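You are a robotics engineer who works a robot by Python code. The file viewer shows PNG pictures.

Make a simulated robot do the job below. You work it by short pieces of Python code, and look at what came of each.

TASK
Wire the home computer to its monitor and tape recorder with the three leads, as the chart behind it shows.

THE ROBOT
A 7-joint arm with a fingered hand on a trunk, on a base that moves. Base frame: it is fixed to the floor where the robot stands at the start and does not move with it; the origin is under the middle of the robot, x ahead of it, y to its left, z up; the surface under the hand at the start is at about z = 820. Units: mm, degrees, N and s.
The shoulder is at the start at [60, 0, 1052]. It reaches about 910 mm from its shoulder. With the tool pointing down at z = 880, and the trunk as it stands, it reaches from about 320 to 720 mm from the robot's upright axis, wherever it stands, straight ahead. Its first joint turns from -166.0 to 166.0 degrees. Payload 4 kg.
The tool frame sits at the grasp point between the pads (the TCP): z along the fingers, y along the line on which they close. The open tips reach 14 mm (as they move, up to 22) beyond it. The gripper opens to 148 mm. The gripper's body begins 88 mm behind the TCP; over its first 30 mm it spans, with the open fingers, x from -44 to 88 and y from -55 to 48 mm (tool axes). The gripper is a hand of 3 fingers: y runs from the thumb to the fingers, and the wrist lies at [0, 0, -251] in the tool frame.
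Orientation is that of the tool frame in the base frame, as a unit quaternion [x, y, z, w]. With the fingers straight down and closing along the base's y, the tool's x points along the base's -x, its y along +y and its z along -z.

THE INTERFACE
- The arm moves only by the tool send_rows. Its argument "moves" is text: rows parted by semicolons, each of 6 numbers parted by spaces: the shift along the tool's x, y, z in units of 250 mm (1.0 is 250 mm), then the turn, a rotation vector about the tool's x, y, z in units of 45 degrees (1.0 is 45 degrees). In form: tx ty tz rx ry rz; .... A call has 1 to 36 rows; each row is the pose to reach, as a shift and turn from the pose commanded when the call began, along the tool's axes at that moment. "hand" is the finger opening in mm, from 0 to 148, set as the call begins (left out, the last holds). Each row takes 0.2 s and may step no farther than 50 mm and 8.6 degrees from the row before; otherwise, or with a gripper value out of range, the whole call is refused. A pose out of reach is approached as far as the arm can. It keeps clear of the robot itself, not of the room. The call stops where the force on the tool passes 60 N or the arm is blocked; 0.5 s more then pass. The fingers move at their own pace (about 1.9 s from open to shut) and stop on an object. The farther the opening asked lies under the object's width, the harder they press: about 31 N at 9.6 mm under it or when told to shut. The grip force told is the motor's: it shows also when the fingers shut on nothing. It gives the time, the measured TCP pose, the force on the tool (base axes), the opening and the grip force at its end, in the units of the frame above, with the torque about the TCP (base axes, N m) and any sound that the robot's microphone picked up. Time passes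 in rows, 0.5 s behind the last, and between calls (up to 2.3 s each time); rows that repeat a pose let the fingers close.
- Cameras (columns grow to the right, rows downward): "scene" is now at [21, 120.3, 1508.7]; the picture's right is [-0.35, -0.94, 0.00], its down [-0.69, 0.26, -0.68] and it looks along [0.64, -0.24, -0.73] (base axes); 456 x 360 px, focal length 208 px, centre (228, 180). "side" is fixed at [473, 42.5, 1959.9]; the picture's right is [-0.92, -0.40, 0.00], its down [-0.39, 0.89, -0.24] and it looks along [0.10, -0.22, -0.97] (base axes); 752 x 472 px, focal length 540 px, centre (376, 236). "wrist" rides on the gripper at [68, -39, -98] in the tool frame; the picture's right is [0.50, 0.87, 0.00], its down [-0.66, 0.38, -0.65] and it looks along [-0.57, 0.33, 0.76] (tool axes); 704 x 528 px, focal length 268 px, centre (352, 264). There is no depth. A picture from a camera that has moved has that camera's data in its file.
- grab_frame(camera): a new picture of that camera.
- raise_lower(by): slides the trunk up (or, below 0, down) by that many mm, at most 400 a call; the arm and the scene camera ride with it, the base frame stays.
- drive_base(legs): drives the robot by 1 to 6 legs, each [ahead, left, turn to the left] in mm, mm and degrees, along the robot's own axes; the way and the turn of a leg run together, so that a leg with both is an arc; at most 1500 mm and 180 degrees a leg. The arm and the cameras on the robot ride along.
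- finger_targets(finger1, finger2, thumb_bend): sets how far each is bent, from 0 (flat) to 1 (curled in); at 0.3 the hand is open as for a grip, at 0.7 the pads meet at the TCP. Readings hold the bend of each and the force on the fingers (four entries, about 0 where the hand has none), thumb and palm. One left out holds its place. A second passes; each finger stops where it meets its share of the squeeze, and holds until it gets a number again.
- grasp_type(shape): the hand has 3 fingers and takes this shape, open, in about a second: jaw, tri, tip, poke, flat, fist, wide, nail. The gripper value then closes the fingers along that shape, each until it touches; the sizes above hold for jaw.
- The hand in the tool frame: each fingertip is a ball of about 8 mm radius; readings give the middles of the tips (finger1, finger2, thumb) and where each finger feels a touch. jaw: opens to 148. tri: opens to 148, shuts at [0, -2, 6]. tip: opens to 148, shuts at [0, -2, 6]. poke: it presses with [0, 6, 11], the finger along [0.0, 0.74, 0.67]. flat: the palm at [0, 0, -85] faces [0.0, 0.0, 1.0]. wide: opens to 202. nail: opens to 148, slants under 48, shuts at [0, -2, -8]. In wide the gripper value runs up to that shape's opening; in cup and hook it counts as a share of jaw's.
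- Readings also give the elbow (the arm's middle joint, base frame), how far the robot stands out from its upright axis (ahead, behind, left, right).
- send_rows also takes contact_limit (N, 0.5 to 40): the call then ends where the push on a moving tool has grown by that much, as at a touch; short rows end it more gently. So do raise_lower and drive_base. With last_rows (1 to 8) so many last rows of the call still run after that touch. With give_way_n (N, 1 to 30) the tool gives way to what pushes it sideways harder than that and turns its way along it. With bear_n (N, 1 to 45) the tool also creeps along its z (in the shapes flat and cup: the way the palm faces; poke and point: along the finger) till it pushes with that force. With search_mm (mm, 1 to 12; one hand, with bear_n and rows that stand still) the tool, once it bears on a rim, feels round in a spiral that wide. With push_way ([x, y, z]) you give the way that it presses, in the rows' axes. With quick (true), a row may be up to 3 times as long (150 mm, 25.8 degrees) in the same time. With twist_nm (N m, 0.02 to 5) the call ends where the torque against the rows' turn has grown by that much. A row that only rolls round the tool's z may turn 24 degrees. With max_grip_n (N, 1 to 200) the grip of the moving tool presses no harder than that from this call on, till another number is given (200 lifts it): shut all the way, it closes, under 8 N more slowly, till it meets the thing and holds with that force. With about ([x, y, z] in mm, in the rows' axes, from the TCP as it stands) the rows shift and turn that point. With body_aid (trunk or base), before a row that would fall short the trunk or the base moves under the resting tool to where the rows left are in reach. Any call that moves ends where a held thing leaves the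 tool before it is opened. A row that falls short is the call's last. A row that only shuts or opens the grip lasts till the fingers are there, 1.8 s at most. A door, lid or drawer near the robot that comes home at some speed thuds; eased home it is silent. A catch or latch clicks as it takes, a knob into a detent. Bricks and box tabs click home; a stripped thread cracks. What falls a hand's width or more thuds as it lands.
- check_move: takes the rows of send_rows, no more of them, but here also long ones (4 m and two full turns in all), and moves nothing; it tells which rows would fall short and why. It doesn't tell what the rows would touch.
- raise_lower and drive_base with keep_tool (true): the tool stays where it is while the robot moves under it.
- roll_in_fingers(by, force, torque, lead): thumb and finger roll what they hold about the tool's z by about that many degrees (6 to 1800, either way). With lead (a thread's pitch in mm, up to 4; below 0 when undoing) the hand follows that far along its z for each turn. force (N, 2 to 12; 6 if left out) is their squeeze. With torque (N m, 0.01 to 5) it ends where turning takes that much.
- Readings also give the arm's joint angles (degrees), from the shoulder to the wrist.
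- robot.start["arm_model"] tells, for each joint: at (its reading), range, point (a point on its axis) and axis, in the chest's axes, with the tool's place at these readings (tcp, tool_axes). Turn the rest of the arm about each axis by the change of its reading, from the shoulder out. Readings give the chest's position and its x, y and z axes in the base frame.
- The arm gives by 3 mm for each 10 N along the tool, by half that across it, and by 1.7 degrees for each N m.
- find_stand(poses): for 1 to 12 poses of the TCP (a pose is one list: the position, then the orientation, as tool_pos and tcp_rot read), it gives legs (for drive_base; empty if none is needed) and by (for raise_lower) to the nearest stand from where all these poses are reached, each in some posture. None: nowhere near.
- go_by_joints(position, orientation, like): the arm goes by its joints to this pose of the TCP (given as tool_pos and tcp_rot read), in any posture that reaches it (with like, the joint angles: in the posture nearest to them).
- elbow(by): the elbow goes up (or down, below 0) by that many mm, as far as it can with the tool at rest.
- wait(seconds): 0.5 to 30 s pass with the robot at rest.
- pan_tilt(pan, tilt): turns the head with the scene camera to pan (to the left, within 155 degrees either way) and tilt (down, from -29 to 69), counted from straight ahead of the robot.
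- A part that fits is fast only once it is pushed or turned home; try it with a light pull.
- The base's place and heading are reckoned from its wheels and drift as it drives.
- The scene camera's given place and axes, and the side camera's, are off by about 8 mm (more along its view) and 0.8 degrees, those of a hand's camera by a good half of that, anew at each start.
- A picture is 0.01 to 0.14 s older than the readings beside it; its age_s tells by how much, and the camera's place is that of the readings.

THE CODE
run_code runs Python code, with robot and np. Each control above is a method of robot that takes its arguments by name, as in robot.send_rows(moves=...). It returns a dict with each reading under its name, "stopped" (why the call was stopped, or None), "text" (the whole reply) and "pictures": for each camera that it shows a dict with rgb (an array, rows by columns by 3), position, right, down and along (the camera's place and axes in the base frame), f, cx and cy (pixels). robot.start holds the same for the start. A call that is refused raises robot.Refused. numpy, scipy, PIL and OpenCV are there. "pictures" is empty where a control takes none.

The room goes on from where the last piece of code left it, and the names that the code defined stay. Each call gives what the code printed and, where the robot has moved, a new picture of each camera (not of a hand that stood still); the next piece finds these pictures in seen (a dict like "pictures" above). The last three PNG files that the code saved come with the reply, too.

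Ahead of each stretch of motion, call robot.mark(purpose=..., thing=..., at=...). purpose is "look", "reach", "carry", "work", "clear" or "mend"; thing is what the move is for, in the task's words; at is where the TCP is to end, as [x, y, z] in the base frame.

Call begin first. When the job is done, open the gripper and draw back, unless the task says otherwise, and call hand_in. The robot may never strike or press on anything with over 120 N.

Request:
begin()

```text
The code runs in /workdir/runs/start0.
t: 0.0
tool_pos: [214.5, -253.0, 1101.0]
tcp_rot: [0.0, 1.0, 0.001, 0.0]
force: [-0.3, -0.2, -0.5]
torque: [0.0, 0.0, 0.0]
gripper_width: 147.9
grasp_force: 0.2
shape: jaw
bend: [0.3, 0.3, 0.3]
finger forces: [0.0, 0.0, 0.0, 0.0, 0.0, 0.0]
fingertips: [[71.5, 40.8, 5.4], [-71.3, 41.1, 6.6], [0.1, -81.2, 6.6]]
joint angles: [4.2, -16.1, -44.0, 113.8, -11.4, 78.2, -134.7]
elbow: [-10.8, -18.5, 1386.4]
trunk travel left (down, up): [-487.0, 103.0]
robot x, y, heading: [-1.9, 1.0, 0.0]
stands out: [298.0, 285.0, 314.0, 344.0]
chest position: [0.2, 0.5, 1052.1]
chest axes: [[1.0, 0.0, 0.0], [0.0, 1.0, 0.0], [0.0, 0.0, 1.0]]
head pan, tilt: [-20.7, 47.2]
at 0 s; pictures: scene, wrist, side
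```

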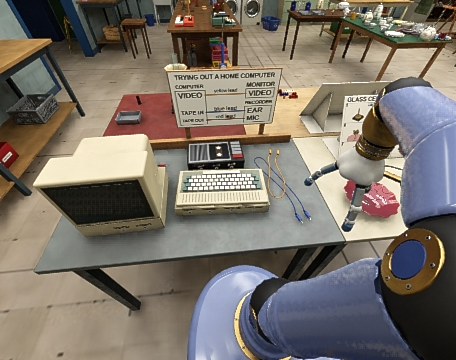

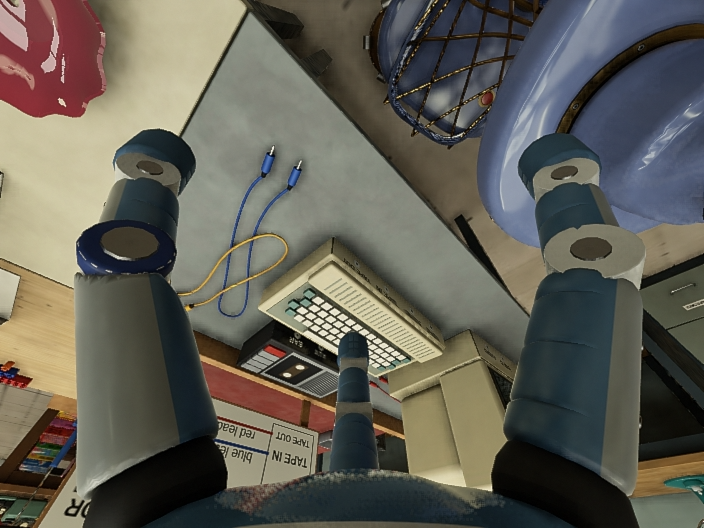

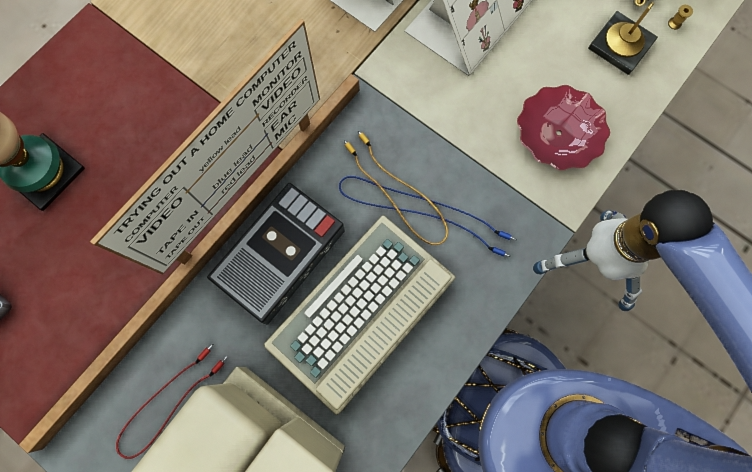

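```python
from PIL import Image
import cv2, pickle
S=robot.start
print(S.keys())
print(S['arm_model'])
for k,p in S['pictures'].items():
    print(k,{a:b for a,b in p.items() if a!='rgb'})
def save(p,name,box=None,sc=2):
    im=Image.fromarray(p['rgb'] if isinstance(p,dict) else p)
    if box: im=im.crop(box)
    im=im.resize((int(im.width*sc),int(im.height*sc)),Image.LANCZOS); im.save(name)
save(S['pictures']['scene'],'a.png',(20,50,340,290),4)
save(S['pictures']['side'],'b.png',(80,100,560,472),3)
save(S['pictures']['wrist'],'c.png',(160,120,540,520),3)
```

```text
dict_keys(['stopped', 'text', 't', 'tool_pos', 'tcp_rot', 'force', 'torque', 'gripper_width', 'grasp_force', 'shape', 'bend', 'finger forces', 'fingertips', 'joint angles', 'elbow', 'trunk travel left (down, up)', 'robot x, y, heading', 'stands out', 'chest position', 'chest axes', 'head pan, tilt', 'pictures', 'arm_model'])
{'at': [4.18, -16.14, -43.99, 113.77, -11.37, 78.22, -134.66], 'range': [[-164.0, 164.0], [-84.0, 118.0], [-147.0, 147.0], [2.0, 147.0], [-164.0, 164.0], [-115.0, 115.0], [-172.0, 172.0]], 'point': [[60.0, 0.0, -161.7], [60.0, 0.0, 0.2], [32.1, 2.0, 97.2], [-9.9, -20.3, 330.8], [62.3, -101.8, 344.7], [215.4, -253.2, 299.8], [215.4, -253.2, 229.8]], 'axis': [[0.0, 0.0, -1.0], [0.0728, 0.9973, 0.0], [-0.2771, 0.0202, 0.9606], [0.7178, 0.6689, 0.193], [0.6962, -0.6882, -0.2042], [0.703, 0.7112, 0.0], [-0.0001, 0.0, -1.0]], 'slides': [False, False, False, False, False, False, False], 'tcp': [215.4, -253.1, 49.1], 'tool_axes': [[-1.0, 0.0001, 0.0001], [0.0001, 1.0, 0.0], [-0.0001, 0.0, -1.0]]}
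scene {'position': array([  21. ,  120.3, 1508.7]), 'right': array([-0.354 , -0.9353,  0.    ]), 'down': array([-0.686 ,  0.2596, -0.6797]), 'along': array([ 0.6357, -0.2406, -0.7335]), 'f': 207.7, 'cx': 228.0, 'cy': 180.0, 'age_s': 0.042}
wrist {'position': array([ 146. , -292.7, 1198.8]), 'right': array([-5.005e-01,  8.658e-01,  3.000e-04]), 'down': array([0.655 , 0.3785, 0.6539]), 'along': array([ 0.5661,  0.3275, -0.7565]), 'f': 267.7, 'cx': 352.0, 'cy': 264.0, 'age_s': 0.025}
side {'position': array([ 473. ,   42.5, 1959.9]), 'right': array([-0.9156, -0.4022,  0.    ]), 'down': array([-0.3908,  0.8896, -0.2364]), 'along': array([ 0.0951, -0.2165, -0.9716]), 'f': 540.5, 'cx': 376.0, 'cy': 236.0, 'age_s': 0.027}
at 0 s; pictures: a.png, b.png, c.png
```

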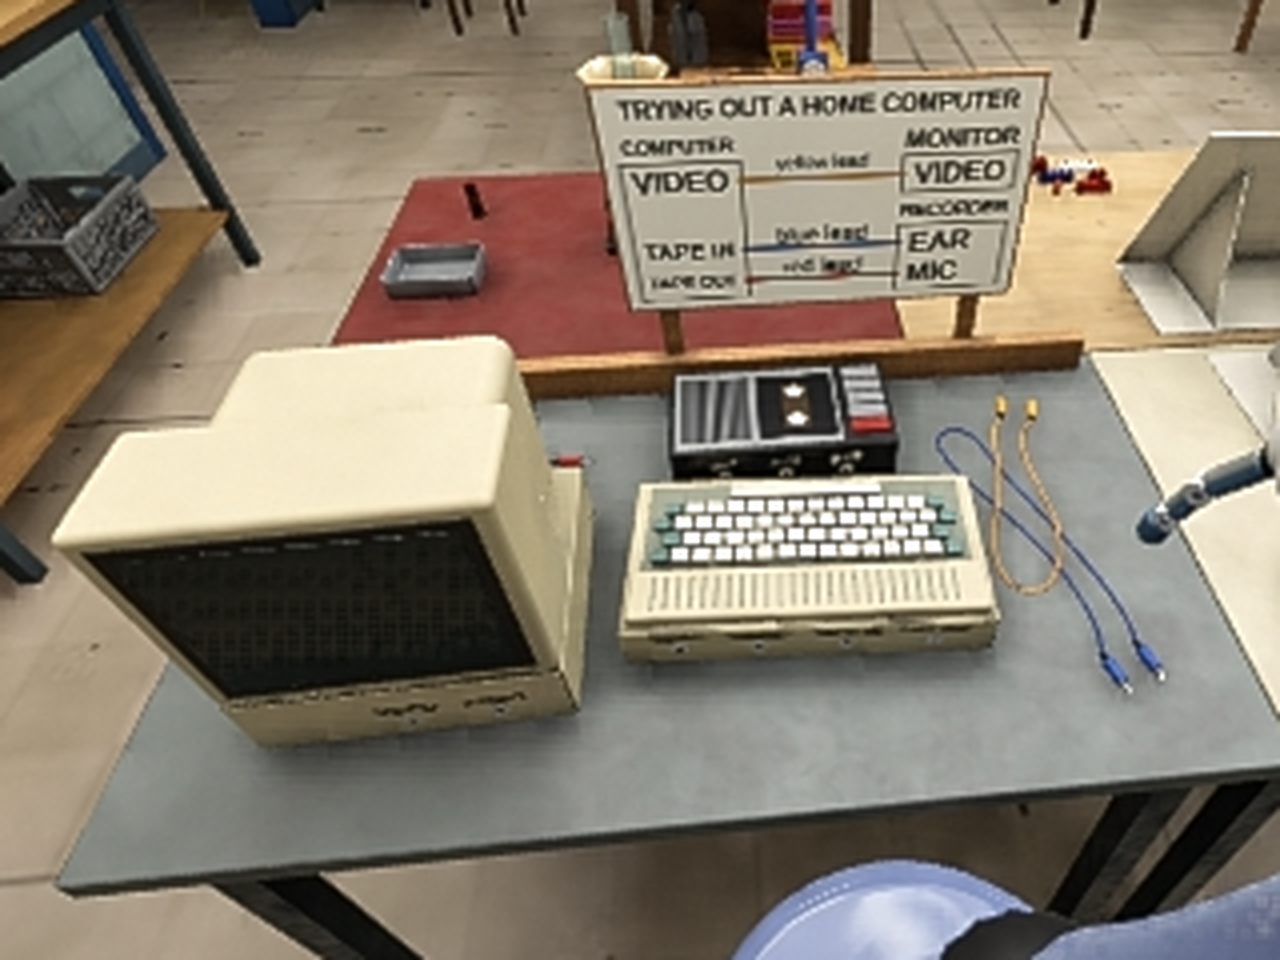

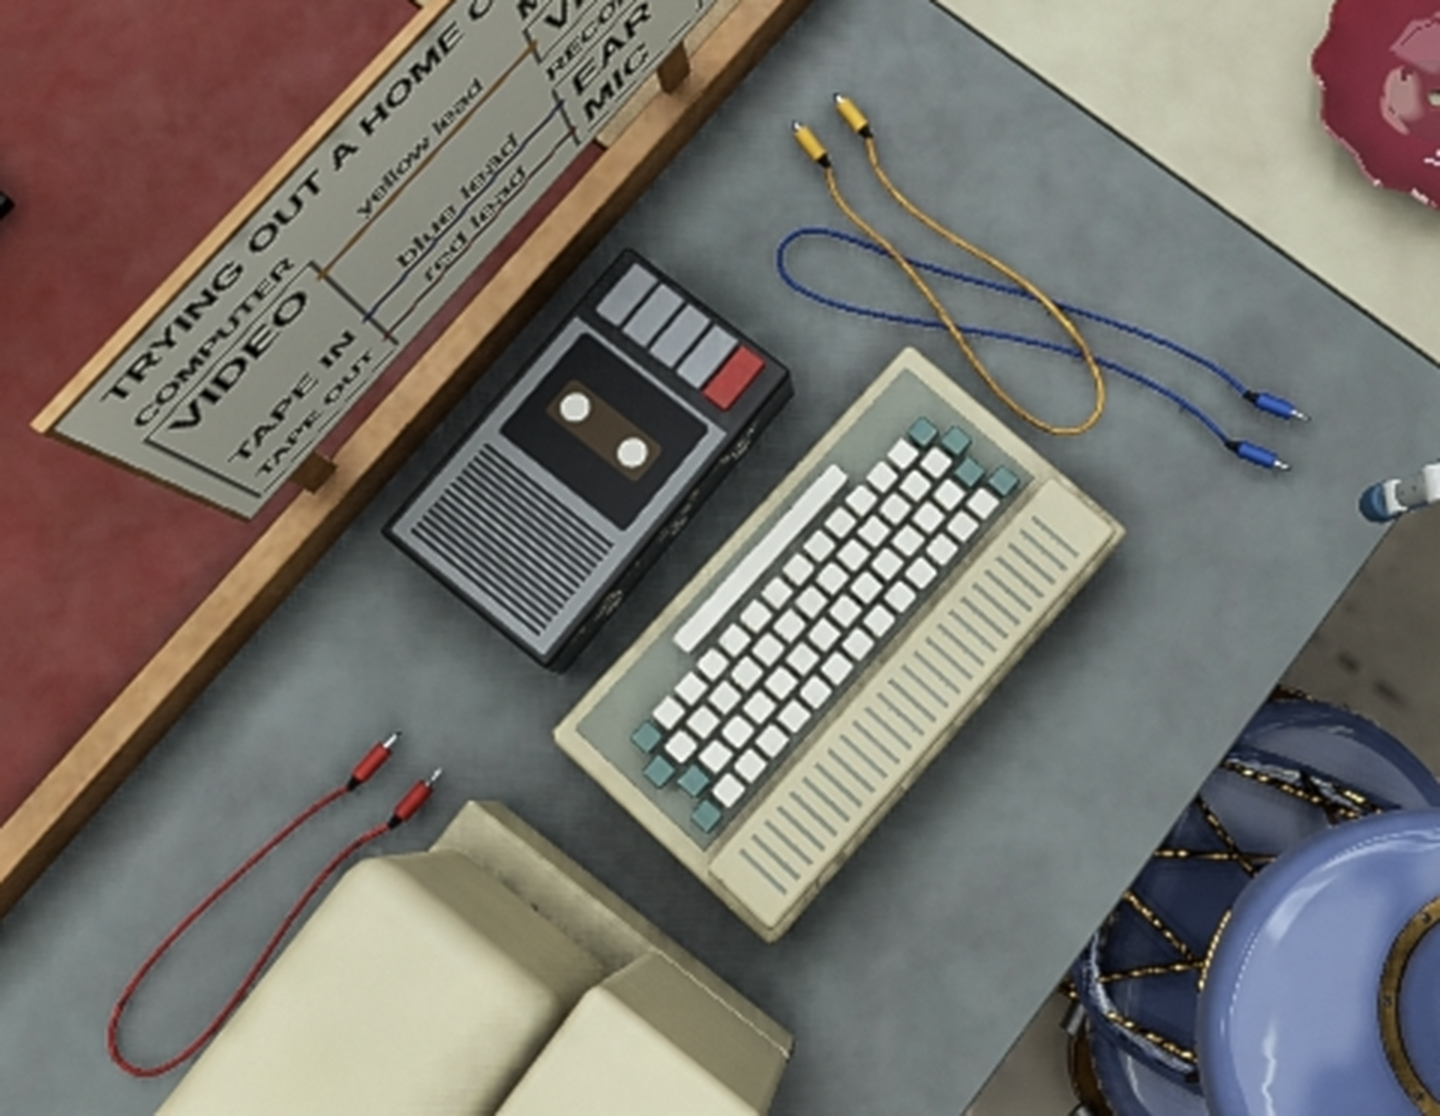

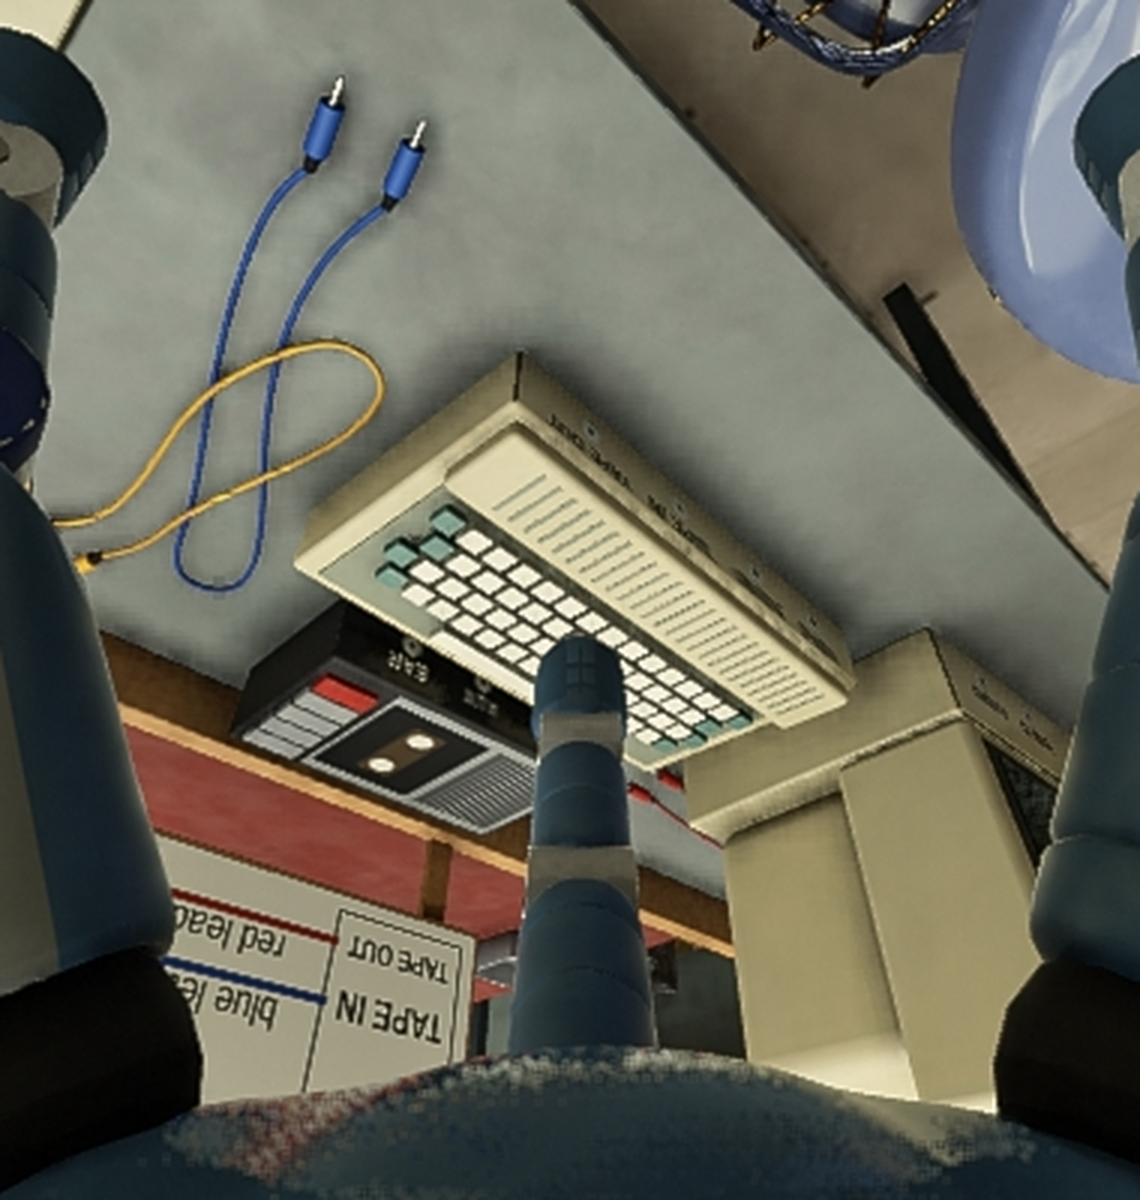

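```python
from scipy.spatial.transform import Rotation as Rot
np.set_printoptions(precision=1,suppress=True,linewidth=160)
def ray(p,u,v):
    d=p['along']+p['right']*(u-p['cx'])/p['f']+p['down']*(v-p['cy'])/p['f']
    return p['position'],d/np.linalg.norm(d)
def onz(p,u,v,z):
    o,d=ray(p,u,v); return o+d*(z-o[2])/d[2]
def proj(p,X):
    X=np.asarray(X,float)-p['position']; z=X@p['along']
    return np.stack([p['cx']+p['f']*(X@p['right'])/z,p['cy']+p['f']*(X@p['down'])/z],-1)
def tri(obs):
    A=np.zeros((3,3));b=np.zeros(3)
    for p,u,v in obs:
        o,d=ray(p,u,v);M=np.eye(3)-np.outer(d,d);A+=M;b+=M@o
    X=np.linalg.solve(A,b)
    return X,[np.round(proj(p,X)-[u,v],1) for p,u,v in obs]
P0=S['pictures']
sc=lambda x,y:(P0['scene'],20+x/4,50+y/4)
sd=lambda x,y:(P0['side'],80+x/3,100+y/3)
wr=lambda x,y:(P0['wrist'],160+x/3,120+y/3)
for n,o in dict(
 blue1=[sc(1150,660),sd(1275,405),wr(323,127)],
 blue2=[sc(1114,671),sd(1256,456),wr(404,170)],
 compFRtop=[sc(968,477),sd(908,347),wr(297,568)],
 compFLtop=[sc(640,484),sd(555,735),wr(655,770)],
 compNRtop=[sc(1000,612),sd(1124,530),wr(516,402)],
 compNLtop=[sc(618,634),sd(772,940),wr(853,688)],
 redkey=[sc(871,422),sd(735,377),wr(345,692)],
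 reel1=[sc(795,418),sd(633,452),wr(421,741)],
 reel2=[sc(793,390),sd(575,407),wr(381,765)],
 ear=[sc(845,466),wr(411,646)],
 s2=[sc(786,471),wr(484,686)],
 tapeout=[sc(935,636),wr(592,431)],
 tapein=[sc(847,641),wr(681,507)],
 c3=[sc(760,646),wr(755,573)],
 c4=[sc(680,650),wr(812,621)],
 m1=[sc(501,711),wr(982,680)],
 m2=[sc(413,722),wr(1027,717)],
 y1=[sc(1001,407),sd(810,143)],y2=[sc(1032,409),sd(851,115)],
 r1=[sc(568,461),sd(372,763),wr(640,793)],
).items(): print(n,*tri(o))
def ortho(p,x0,x1,y0,y1,z,s=1.5):
    xs=np.arange(x1,x0,-1/s);ys=np.arange(y1,y0,-1/s)
    X,Y=np.meshgrid(xs,ys,indexing='ij')
    uv=proj(p,np.stack([X,Y,np.full_like(X,z)],-1)).astype(np.float32)-0.5
    im=cv2.remap(p['rgb'],uv[...,0],uv[...,1],cv2.INTER_CUBIC)
    return im
def grid(im,x0,x1,y0,y1,s,step=50):
    im=im.copy()
    for x in range(int(np.ceil(x0/step))*step,int(x1),step):
        r=int((x1-x)*s);cv2.line(im,(0,r),(12,r),(255,255,0),1);cv2.putText(im,str(x),(14,r+4),0,0.4,(255,255,0),1)
        for y in range(int(np.ceil(y0/step))*step,int(y1),step):
            cv2.circle(im,(int((y1-y)*s),r),1,(255,255,0),-1)
    for y in range(int(np.ceil(y0/step))*step,int(y1),step):
        c=int((y1-y)*s);cv2.putText(im,str(y),(c-12,12),0,0.4,(255,255,0),1)
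    return im
Image.fromarray(grid(ortho(P0['side'],150,1000,-450,500,825,1.4),150,1000,-450,500,1.4)).save('a.png')
```

```text
blue1 [ 328.5 -326.5  822. ] [array([0.1, 1. ]), array([ 0.5, -0.3]), array([-1.3,  2.6])]
blue2 [ 328.4 -285.3  824.3] [array([0.2, 1.2]), array([ 0.4, -0.5]), array([-1.2,  2.9])]
compFRtop [ 582.6 -248.2  869.1] [array([-0.9,  0.3]), array([ 1.2, -0.4]), array([-1.3,  0.4])]
compFLtop [688.1  91.5 875.4] [array([-0.5,  1. ]), array([0.9, 0.7]), array([-2.1,  1.6])]
compNRtop [ 397.3 -188.8  872.5] [array([-0.5,  2. ]), array([ 1.2, -0.9]), array([-2.7,  4. ])]
compNLtop [505.4 149.6 874.1] [array([-0.4,  0.4]), array([ 0.7, -0.1]), array([-0.9,  0.5])]
redkey [ 683.3 -176.5  885.3] [array([-0.3,  0.9]), array([ 0.2, -0.9]), array([-0.8,  1.5])]
reel1 [ 725.1 -100.1  882.3] [array([-0.1,  0.7]), array([-0.1, -0.3]), array([-0.7,  1.2])]
reel2 [ 774.8 -113.6  883.1] [array([-0.3,  0.6]), array([ 0.2, -0.8]), array([-0.5,  0.9])]
ear [ 667.2 -139.9  843.3] [array([-0.1,  0.8]), array([-1.1,  1.4])]
s2 [677.4 -71.8 850.5] [array([-0.1,  0.7]), array([-0.8,  1.1])]
tapeout [ 409.6 -132.9  848.8] [array([0.3, 1.5]), array([-1.7,  2.8])]
tapein [434.6 -52.3 849.3] [array([0.2, 1.3]), array([-1.4,  2.2])]
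c3 [459.1  26.6 851. ] [array([0.1, 0.9]), array([-0.9,  1.4])]
c4 [483.   98.2 849.1] [array([0.1, 0.9]), array([-0.8,  1.3])]
m1 [473.4 261.9 851.9] [array([0.1, 1.1]), array([-0.8,  1.4])]
m2 [490.7 335.  852.8] [array([0. , 0.7]), array([-0.5,  0.8])]
y1 [ 719.1 -374.   827.7] [array([-0.2,  0. ]), array([ 0.3, -0.3])]
y2 [ 699.5 -406.7  829.9] [array([-0.3,  0. ]), array([ 0.5, -0.5])]
r1 [804.7 159.4 831. ] [array([-0.2,  0.7]), array([ 0.1, -0.1]), array([-0.7,  0.9])]
at 0 s; pictures: a.png
```

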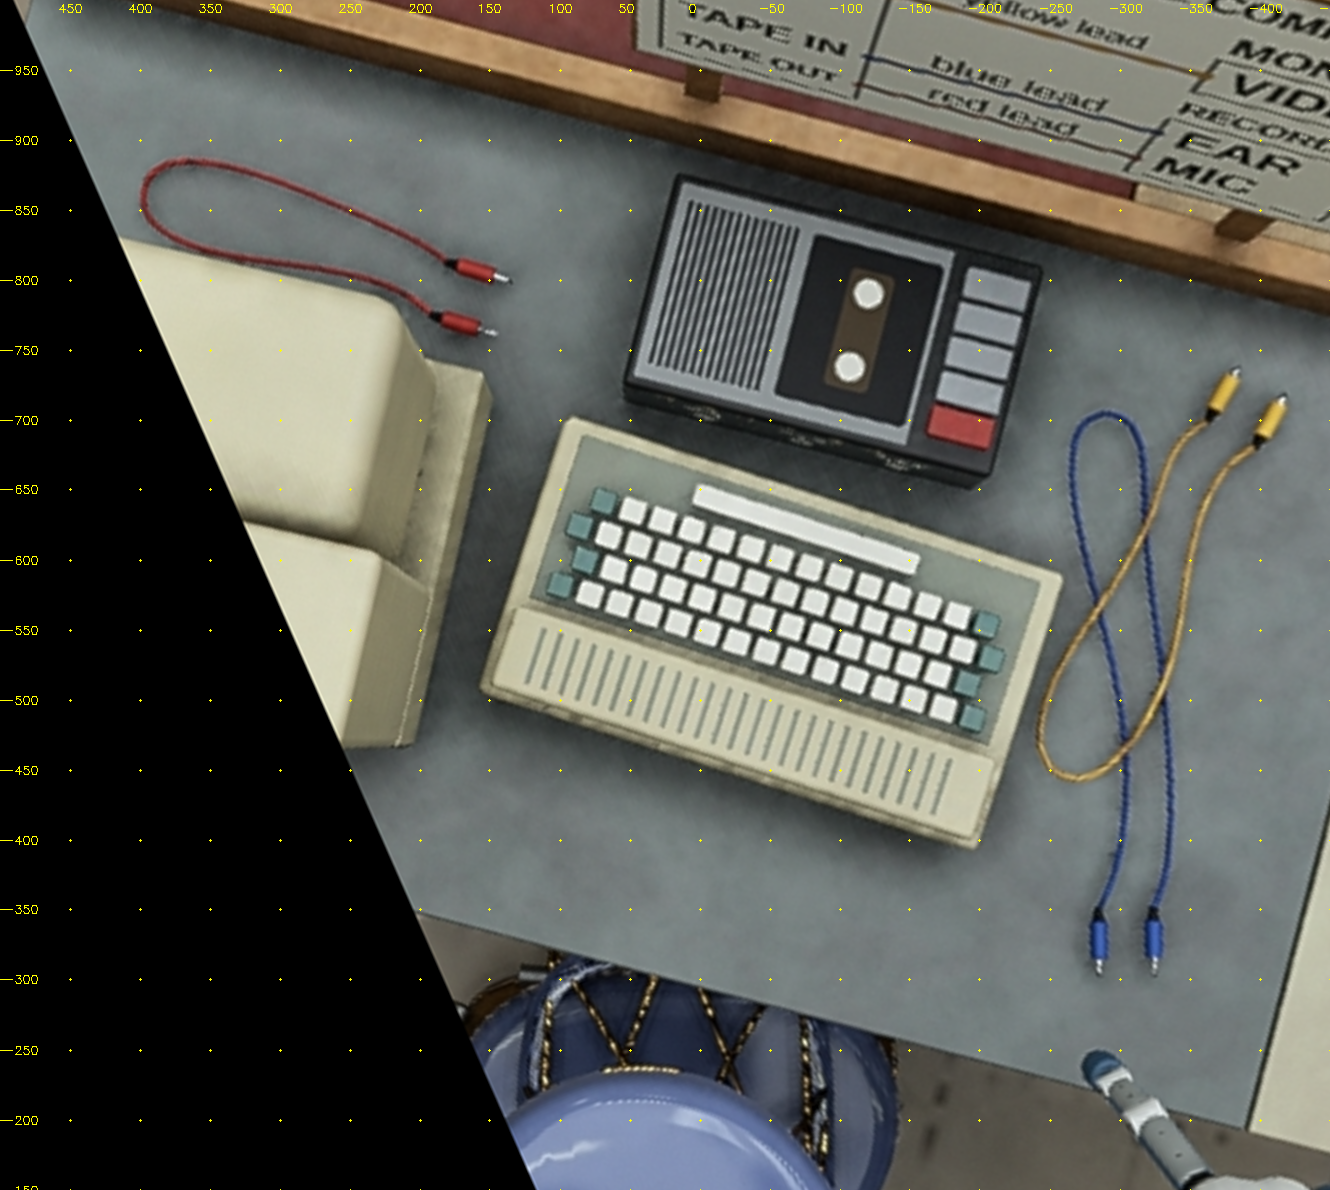

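```python
def grab(cam,n=1):
    ps=[robot.grab_frame(camera=cam)['pictures'][cam] for i in range(n)]
    p=dict(ps[-1]); p['rgb']=np.clip(np.mean([q['rgb'].astype(float) for q in ps],0)+.5,0,255).astype(np.uint8); return p
A0={c:grab(c,6) for c in ['scene','side','wrist']}
def plane(p,O,ex,ey,w,h,s=3):
    U,V=np.meshgrid(np.arange(0,w,1/s),np.arange(0,h,1/s))
    X=np.array(O)+U[...,None]*np.array(ex)+V[...,None]*np.array(ey)
    uv=proj(p,X).astype(np.float32)-0.5
    return cv2.remap(p['rgb'],uv[...,0],uv[...,1],cv2.INTER_CUBIC)
rows=[]
for O,e in [([506,160,890],[-.305,-.952,0]),([530,500,900],[-.23,-.973,0]),([722,100,895],[-.227,-.974,0])]:
    for c in ['scene','wrist']:
        rows.append(plane(A0[c],O,e,[0,0,-1],380,80,3))
Image.fromarray(np.vstack(rows)).save('a.png')
save(A0['side'],'b.png',(420,160,752,472),4)
save(A0['scene'],'c.png',(290,90,420,250),7)
```

```text
at 0 s; pictures: a.png, b.png, c.png
```

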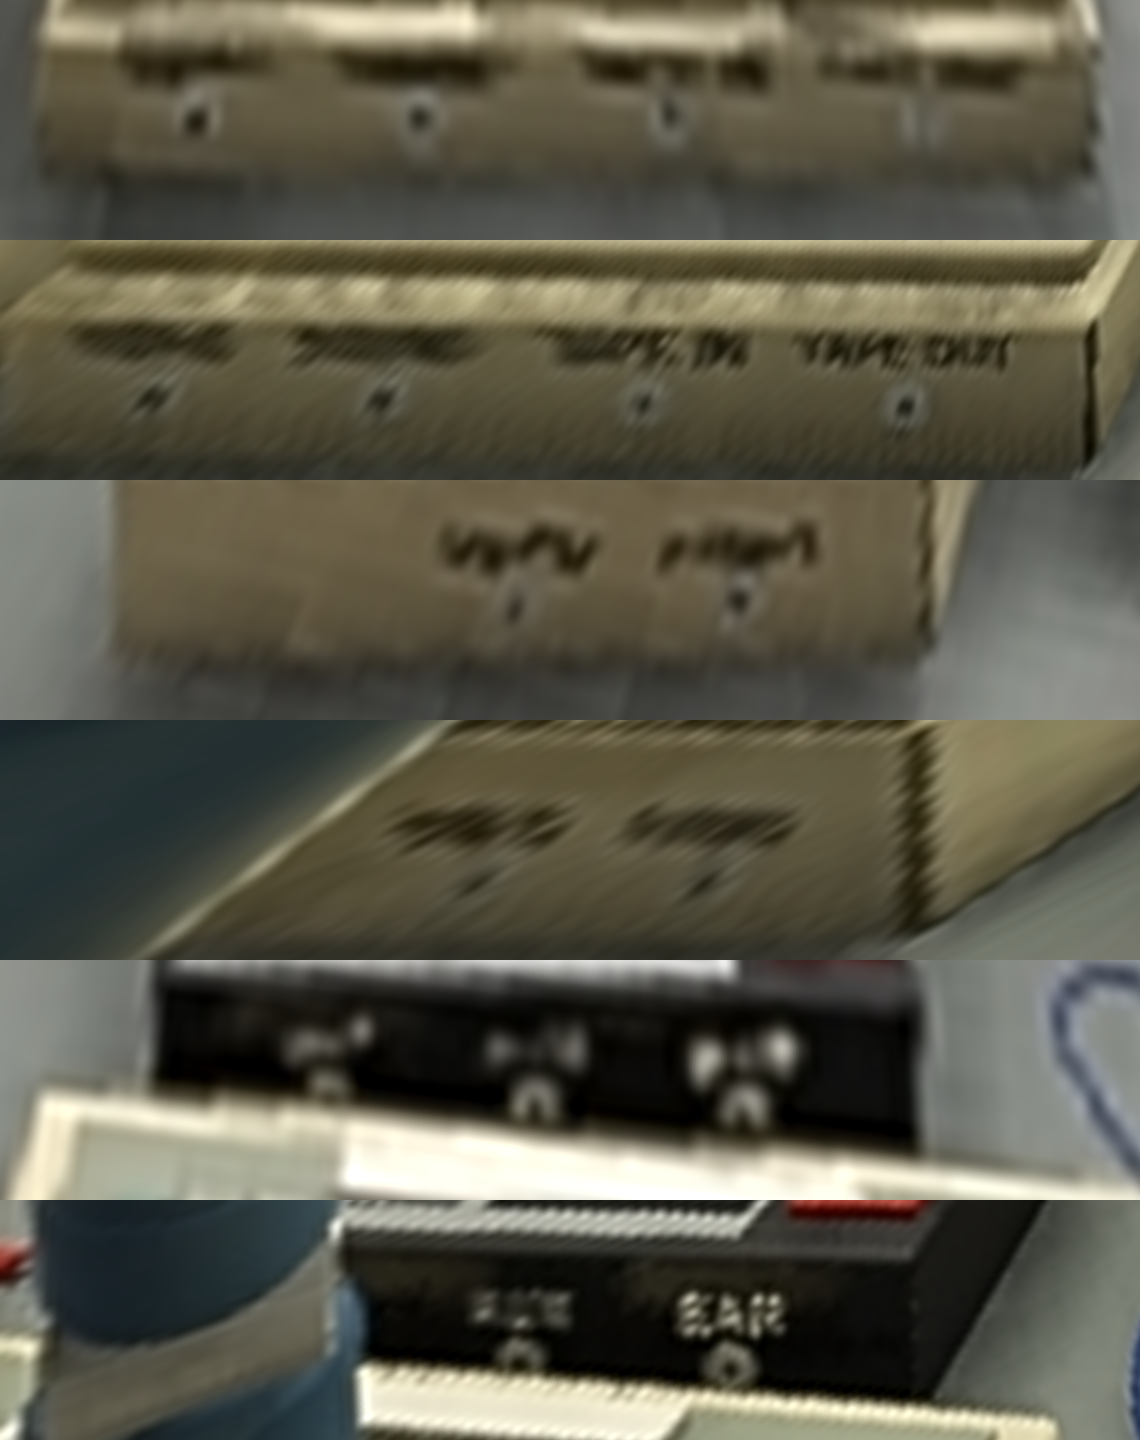

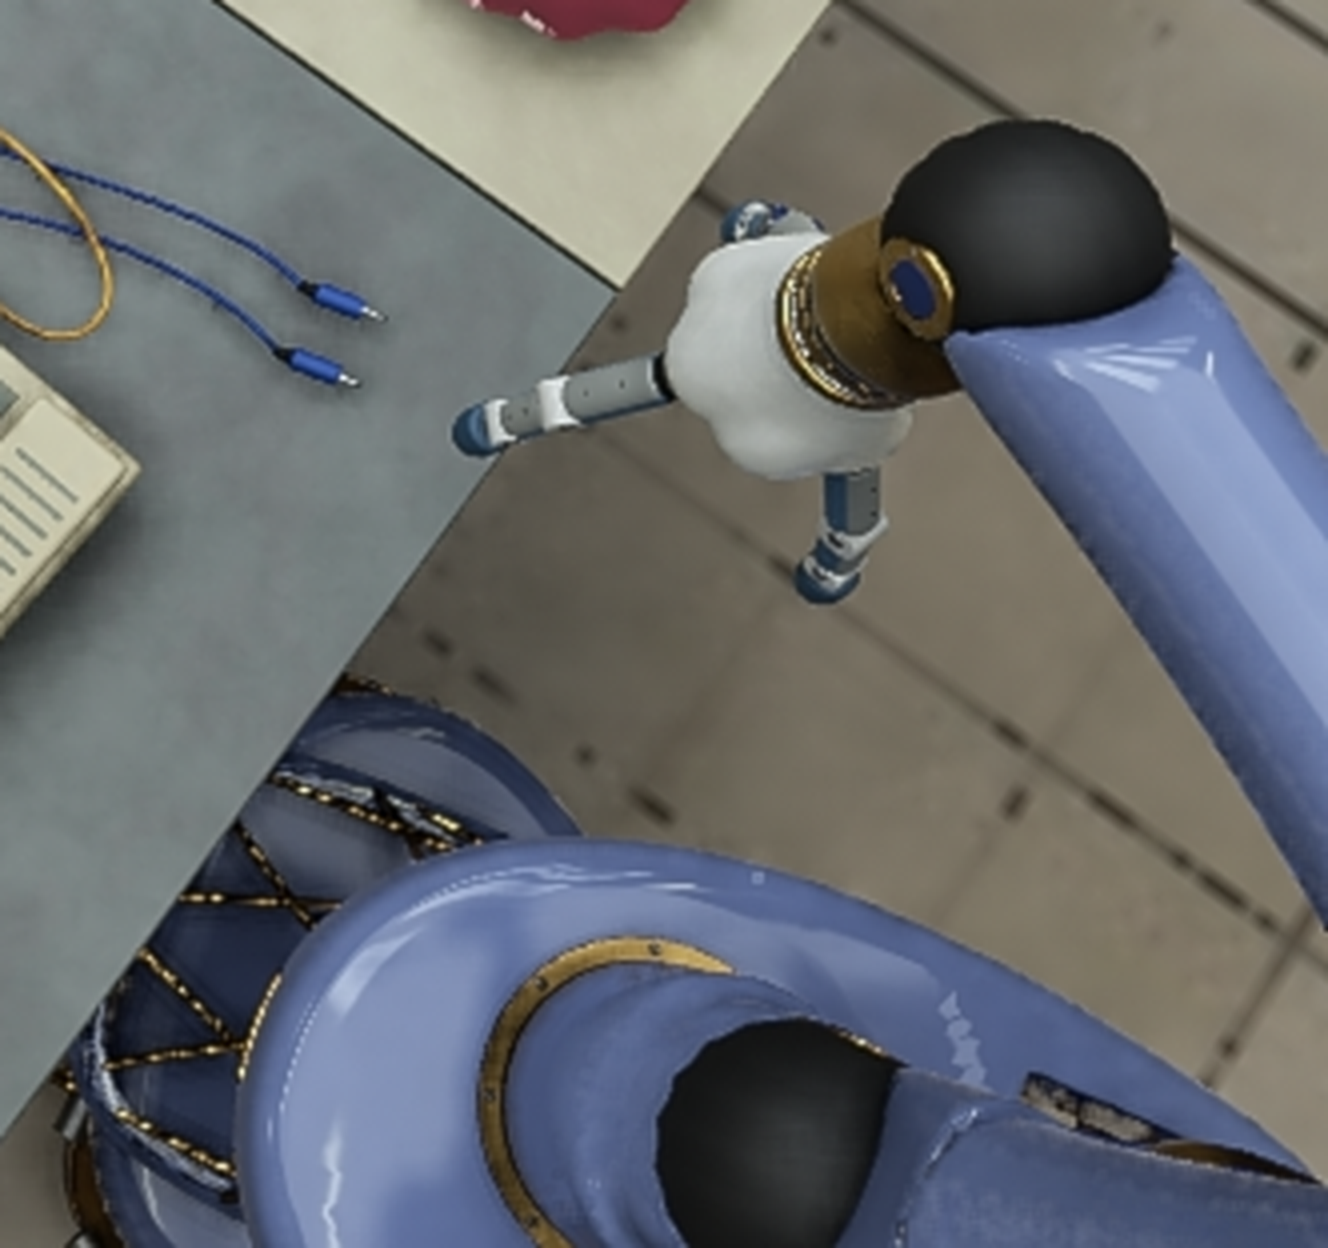

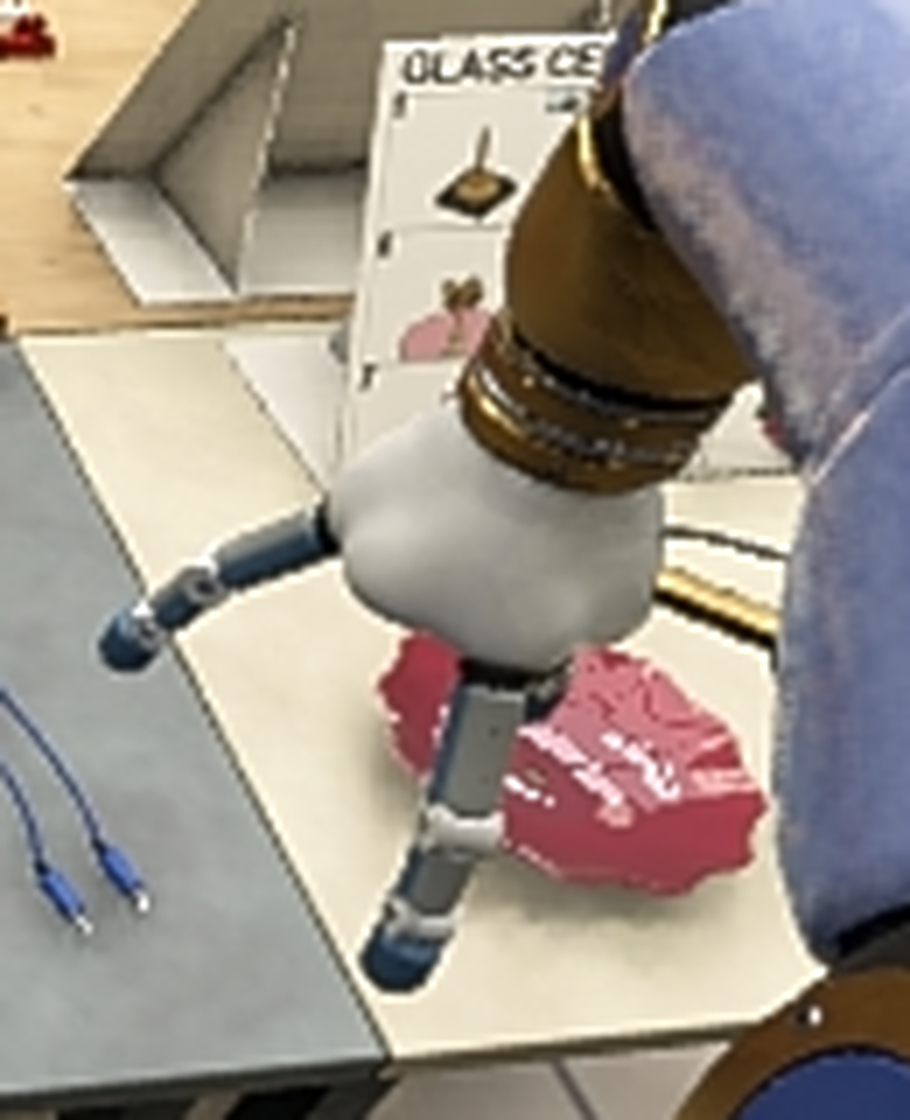

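```python
def pose(r): return np.array(r['tool_pos'],float),Rot.from_quat(r['tcp_rot']).as_matrix()
p,R=pose(S)
def totool(pic,r):
    p,R=pose(r); q=dict(pic); q['position']=R.T@(pic['position']-p)
    for k in ['right','down','along']: q[k]=R.T@pic[k]
    return q
W=totool(A0['wrist'],S); print({k:np.round(W[k],4).tolist() for k in ['position','right','down','along']})
def onplane(p,u,v,n,c):
    o,d=ray(p,u,v); n=np.array(n,float); return o+d*(c-o@n)/(d@n)
for (u,v) in [(128,243),(151,167),(160,152)]:
    print('thumb',[onplane(W,u,v,[1,0,0],c) for c in (0,8,10)])
n=np.array([.5,-.866,0]);e=np.array([.866,.5,0])
for (u,v) in [(591,248),(564,173)]:
    print('f1',[(lambda X:np.round([X@e,X[2]],1))(onplane(W,u,v,n,c)) for c in (0,8,10)])
print(proj(W,np.array(S['fingertips'])))
save(A0['wrist'],'a.png',None,2)
print(robot.start['text'][:1500])
print([m for m in dir(robot) if not m.startswith('_')])
```

```text
{'position': [68.5, -39.5043, -97.8792], 'right': [0.5005, 0.8658, 0.0014], 'down': [-0.655, 0.3798, -0.6531], 'along': [-0.5661, 0.326, 0.7572]}
thumb [array([  0. , -70.9, -38.6]), array([  8. , -67.3, -45.6]), array([ 10. , -66.3, -47.3])]
thumb [array([  0. , -84.4,  -1.4]), array([  8. , -79.2, -12.6]), array([ 10. , -77.8, -15.5])]
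thumb [array([  0. , -87.3,  10.4]), array([  8. , -81.7,  -2.2]), array([ 10. , -80.3,  -5.4])]
f1 [array([ 72.6, -41.7]), array([ 68.7, -48.3]), array([ 67.8, -49.9])]
f1 [array([84.8, -6.9]), array([ 79.5, -17.5]), array([ 78.2, -20.2])]
[[537.6 162.5]
 [352.  342.3]
 [171.8 163.1]]
t: 0.0
tool_pos: [214.5, -253.0, 1101.0]
tcp_rot: [0.0, 1.0, 0.001, 0.0]
force: [-0.3, -0.2, -0.5]
torque: [0.0, 0.0, 0.0]
gripper_width: 147.9
grasp_force: 0.2
shape: jaw
bend: [0.3, 0.3, 0.3]
finger forces: [0.0, 0.0, 0.0, 0.0, 0.0, 0.0]
fingertips: [[71.5, 40.8, 5.4], [-71.3, 41.1, 6.6], [0.1, -81.2, 6.6]]
joint angles: [4.2, -16.1, -44.0, 113.8, -11.4, 78.2, -134.7]
elbow: [-10.8, -18.5, 1386.4]
trunk travel left (down, up): [-487.0, 103.0]
robot x, y, heading: [-1.9, 1.0, 0.0]
stands out: [298.0, 285.0, 314.0, 344.0]
chest position: [0.2, 0.5, 1052.1]
chest axes: [[1.0, 0.0, 0.0], [0.0, 1.0, 0.0], [0.0, 0.0, 1.0]]
head pan, tilt: [-20.7, 47.2]
['Refused', 'start']
at 0 s; pictures: a.png
```

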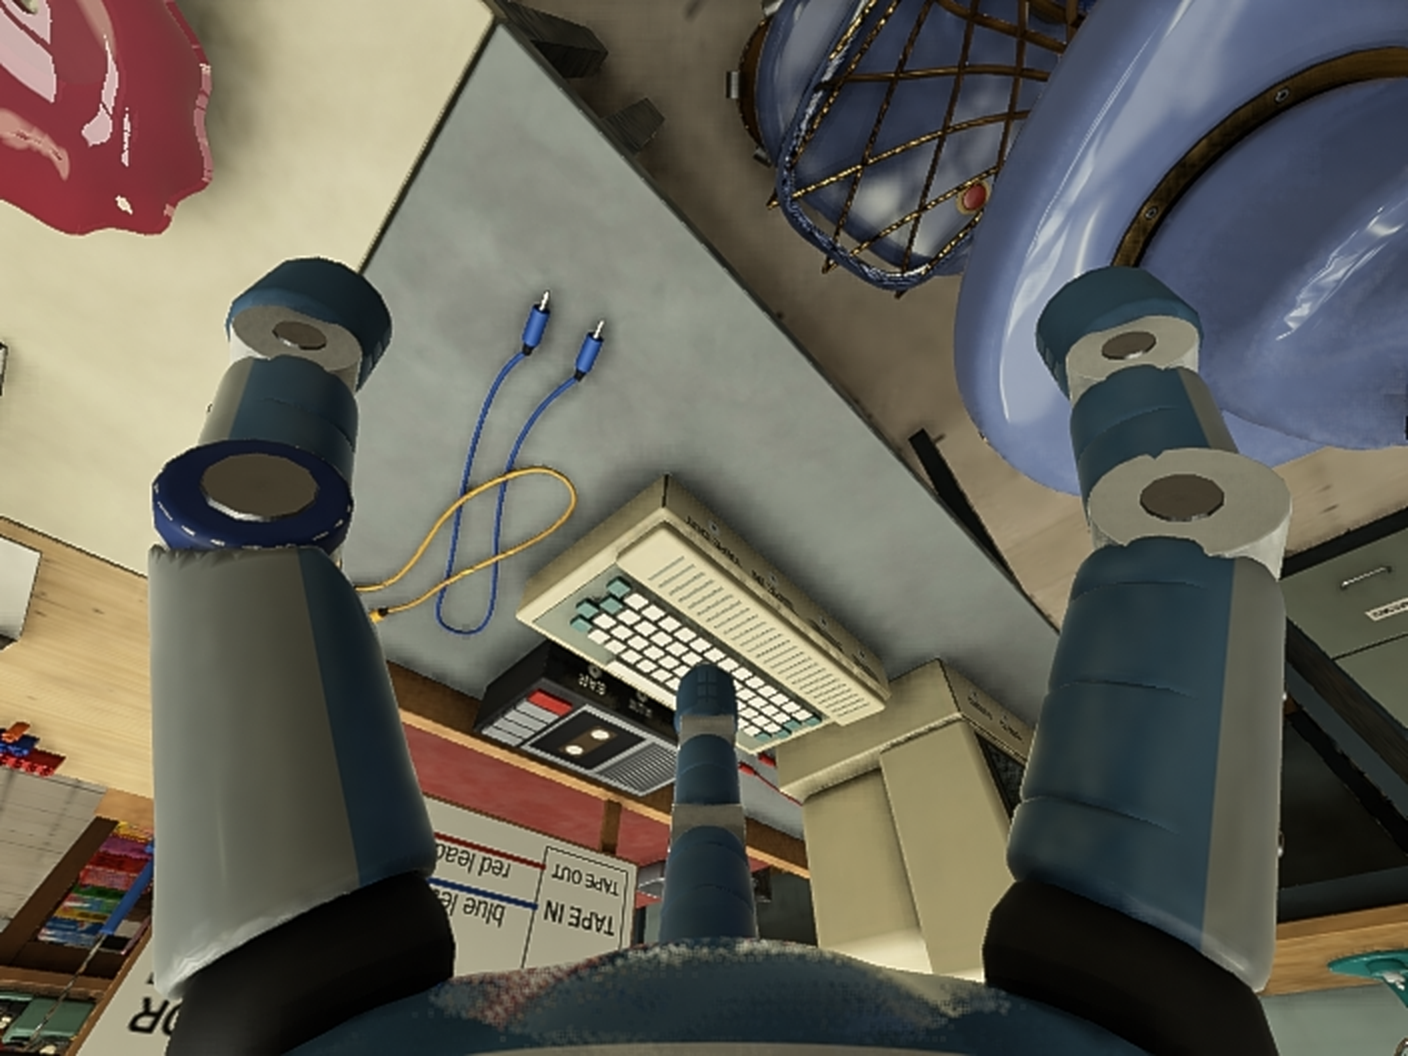

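```python
for n,o in dict(
 monFRtop=[sc(492,500),sd(592,990)],
 monUpStep=[sc(505,405),sd(592,990)],
 monRearTop=[sc(500,340),sd(360,868),wr(735,1060)],
 monBaseRR=[sc(585,468),sd(470,803),wr(690,822)],
 monBaseFRbot=[sc(580,708),wr(930,630)],
 monBaseFRtop=[sc(558,670),wr(962,712),sd(790,1040)],
 recFR=[sc(897,440),sd(790,380),wr(320,662)],
 recRR=[sc(880,365),sd(627,252),wr(232,735)],
 recRL=[sc(672,375),sd(385,530),wr(485,832)],
 recFL=[sc(670,452),sd(550,660)],
 post=[sc(675,352),sd(312,490),wr(432,915)],
).items(): print(n,*tri(o))
w=A0['wrist']
save(w,'a.png',(255,138,315,198),16)
Image.fromarray(grid(ortho(w,290,370,-345,-265,826,12),290,370,-345,-265,12,10)).save('b.png')
Image.fromarray(np.hstack([grid(ortho(A0['side'],660,760,-440,-340,826,6),660,760,-440,-340,6,20),grid(ortho(A0['side'],740,840,110,210,826,6),740,840,110,210,6,20)])).save('c.png')
```

```text
monFRtop [ 583.6  209.4 1001.5] [array([ 2.2, -0.3]), array([-1.8,  4. ])]
monUpStep [ 571.6  181.7 1104.6] [array([-1.2,  0.1]), array([ 1.1, -2.2])]
monRearTop [ 723.3  181.3 1057.8] [array([-0.3,  1.6]), array([-1. , -4.9]), array([2.2, 2.2])]
monBaseRR [714.8 145.8 895.3] [array([-1.5,  0.7]), array([ 2. , -1.6]), array([-1.5,  0.9])]
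monBaseFRbot [460.2 197.7 837.2] [array([0.2, 1.3]), array([-1.1,  1.8])]
monBaseFRtop [466.5 201.  899.2] [array([0.4, 0.4]), array([-3.2,  1. ]), array([1.3, 3.4])]
recFR [ 651.3 -196.7  881.8] [array([0. , 0.4]), array([ 0.2, -4. ]), array([3.7, 0.2])]
recRR [ 790.8 -230.9  879.8] [array([-0.8,  0.3]), array([ 1.1, -1.2]), array([-0.4,  0.3])]
recRL [853.5  15.4 882.2] [array([-0.3,  0.9]), array([0.2, 0. ]), array([-1.2,  1.5])]
recFL [711.1  48.3 893.9] [array([-0.,  0.]), array([ 0. , -0.1])]
post [891.4   2.9 920.4] [array([-1.4, -4.7]), array([ 4.5, -3.3]), array([ 5. , -7.6])]
at 0 s; pictures: a.png, b.png, c.png
```

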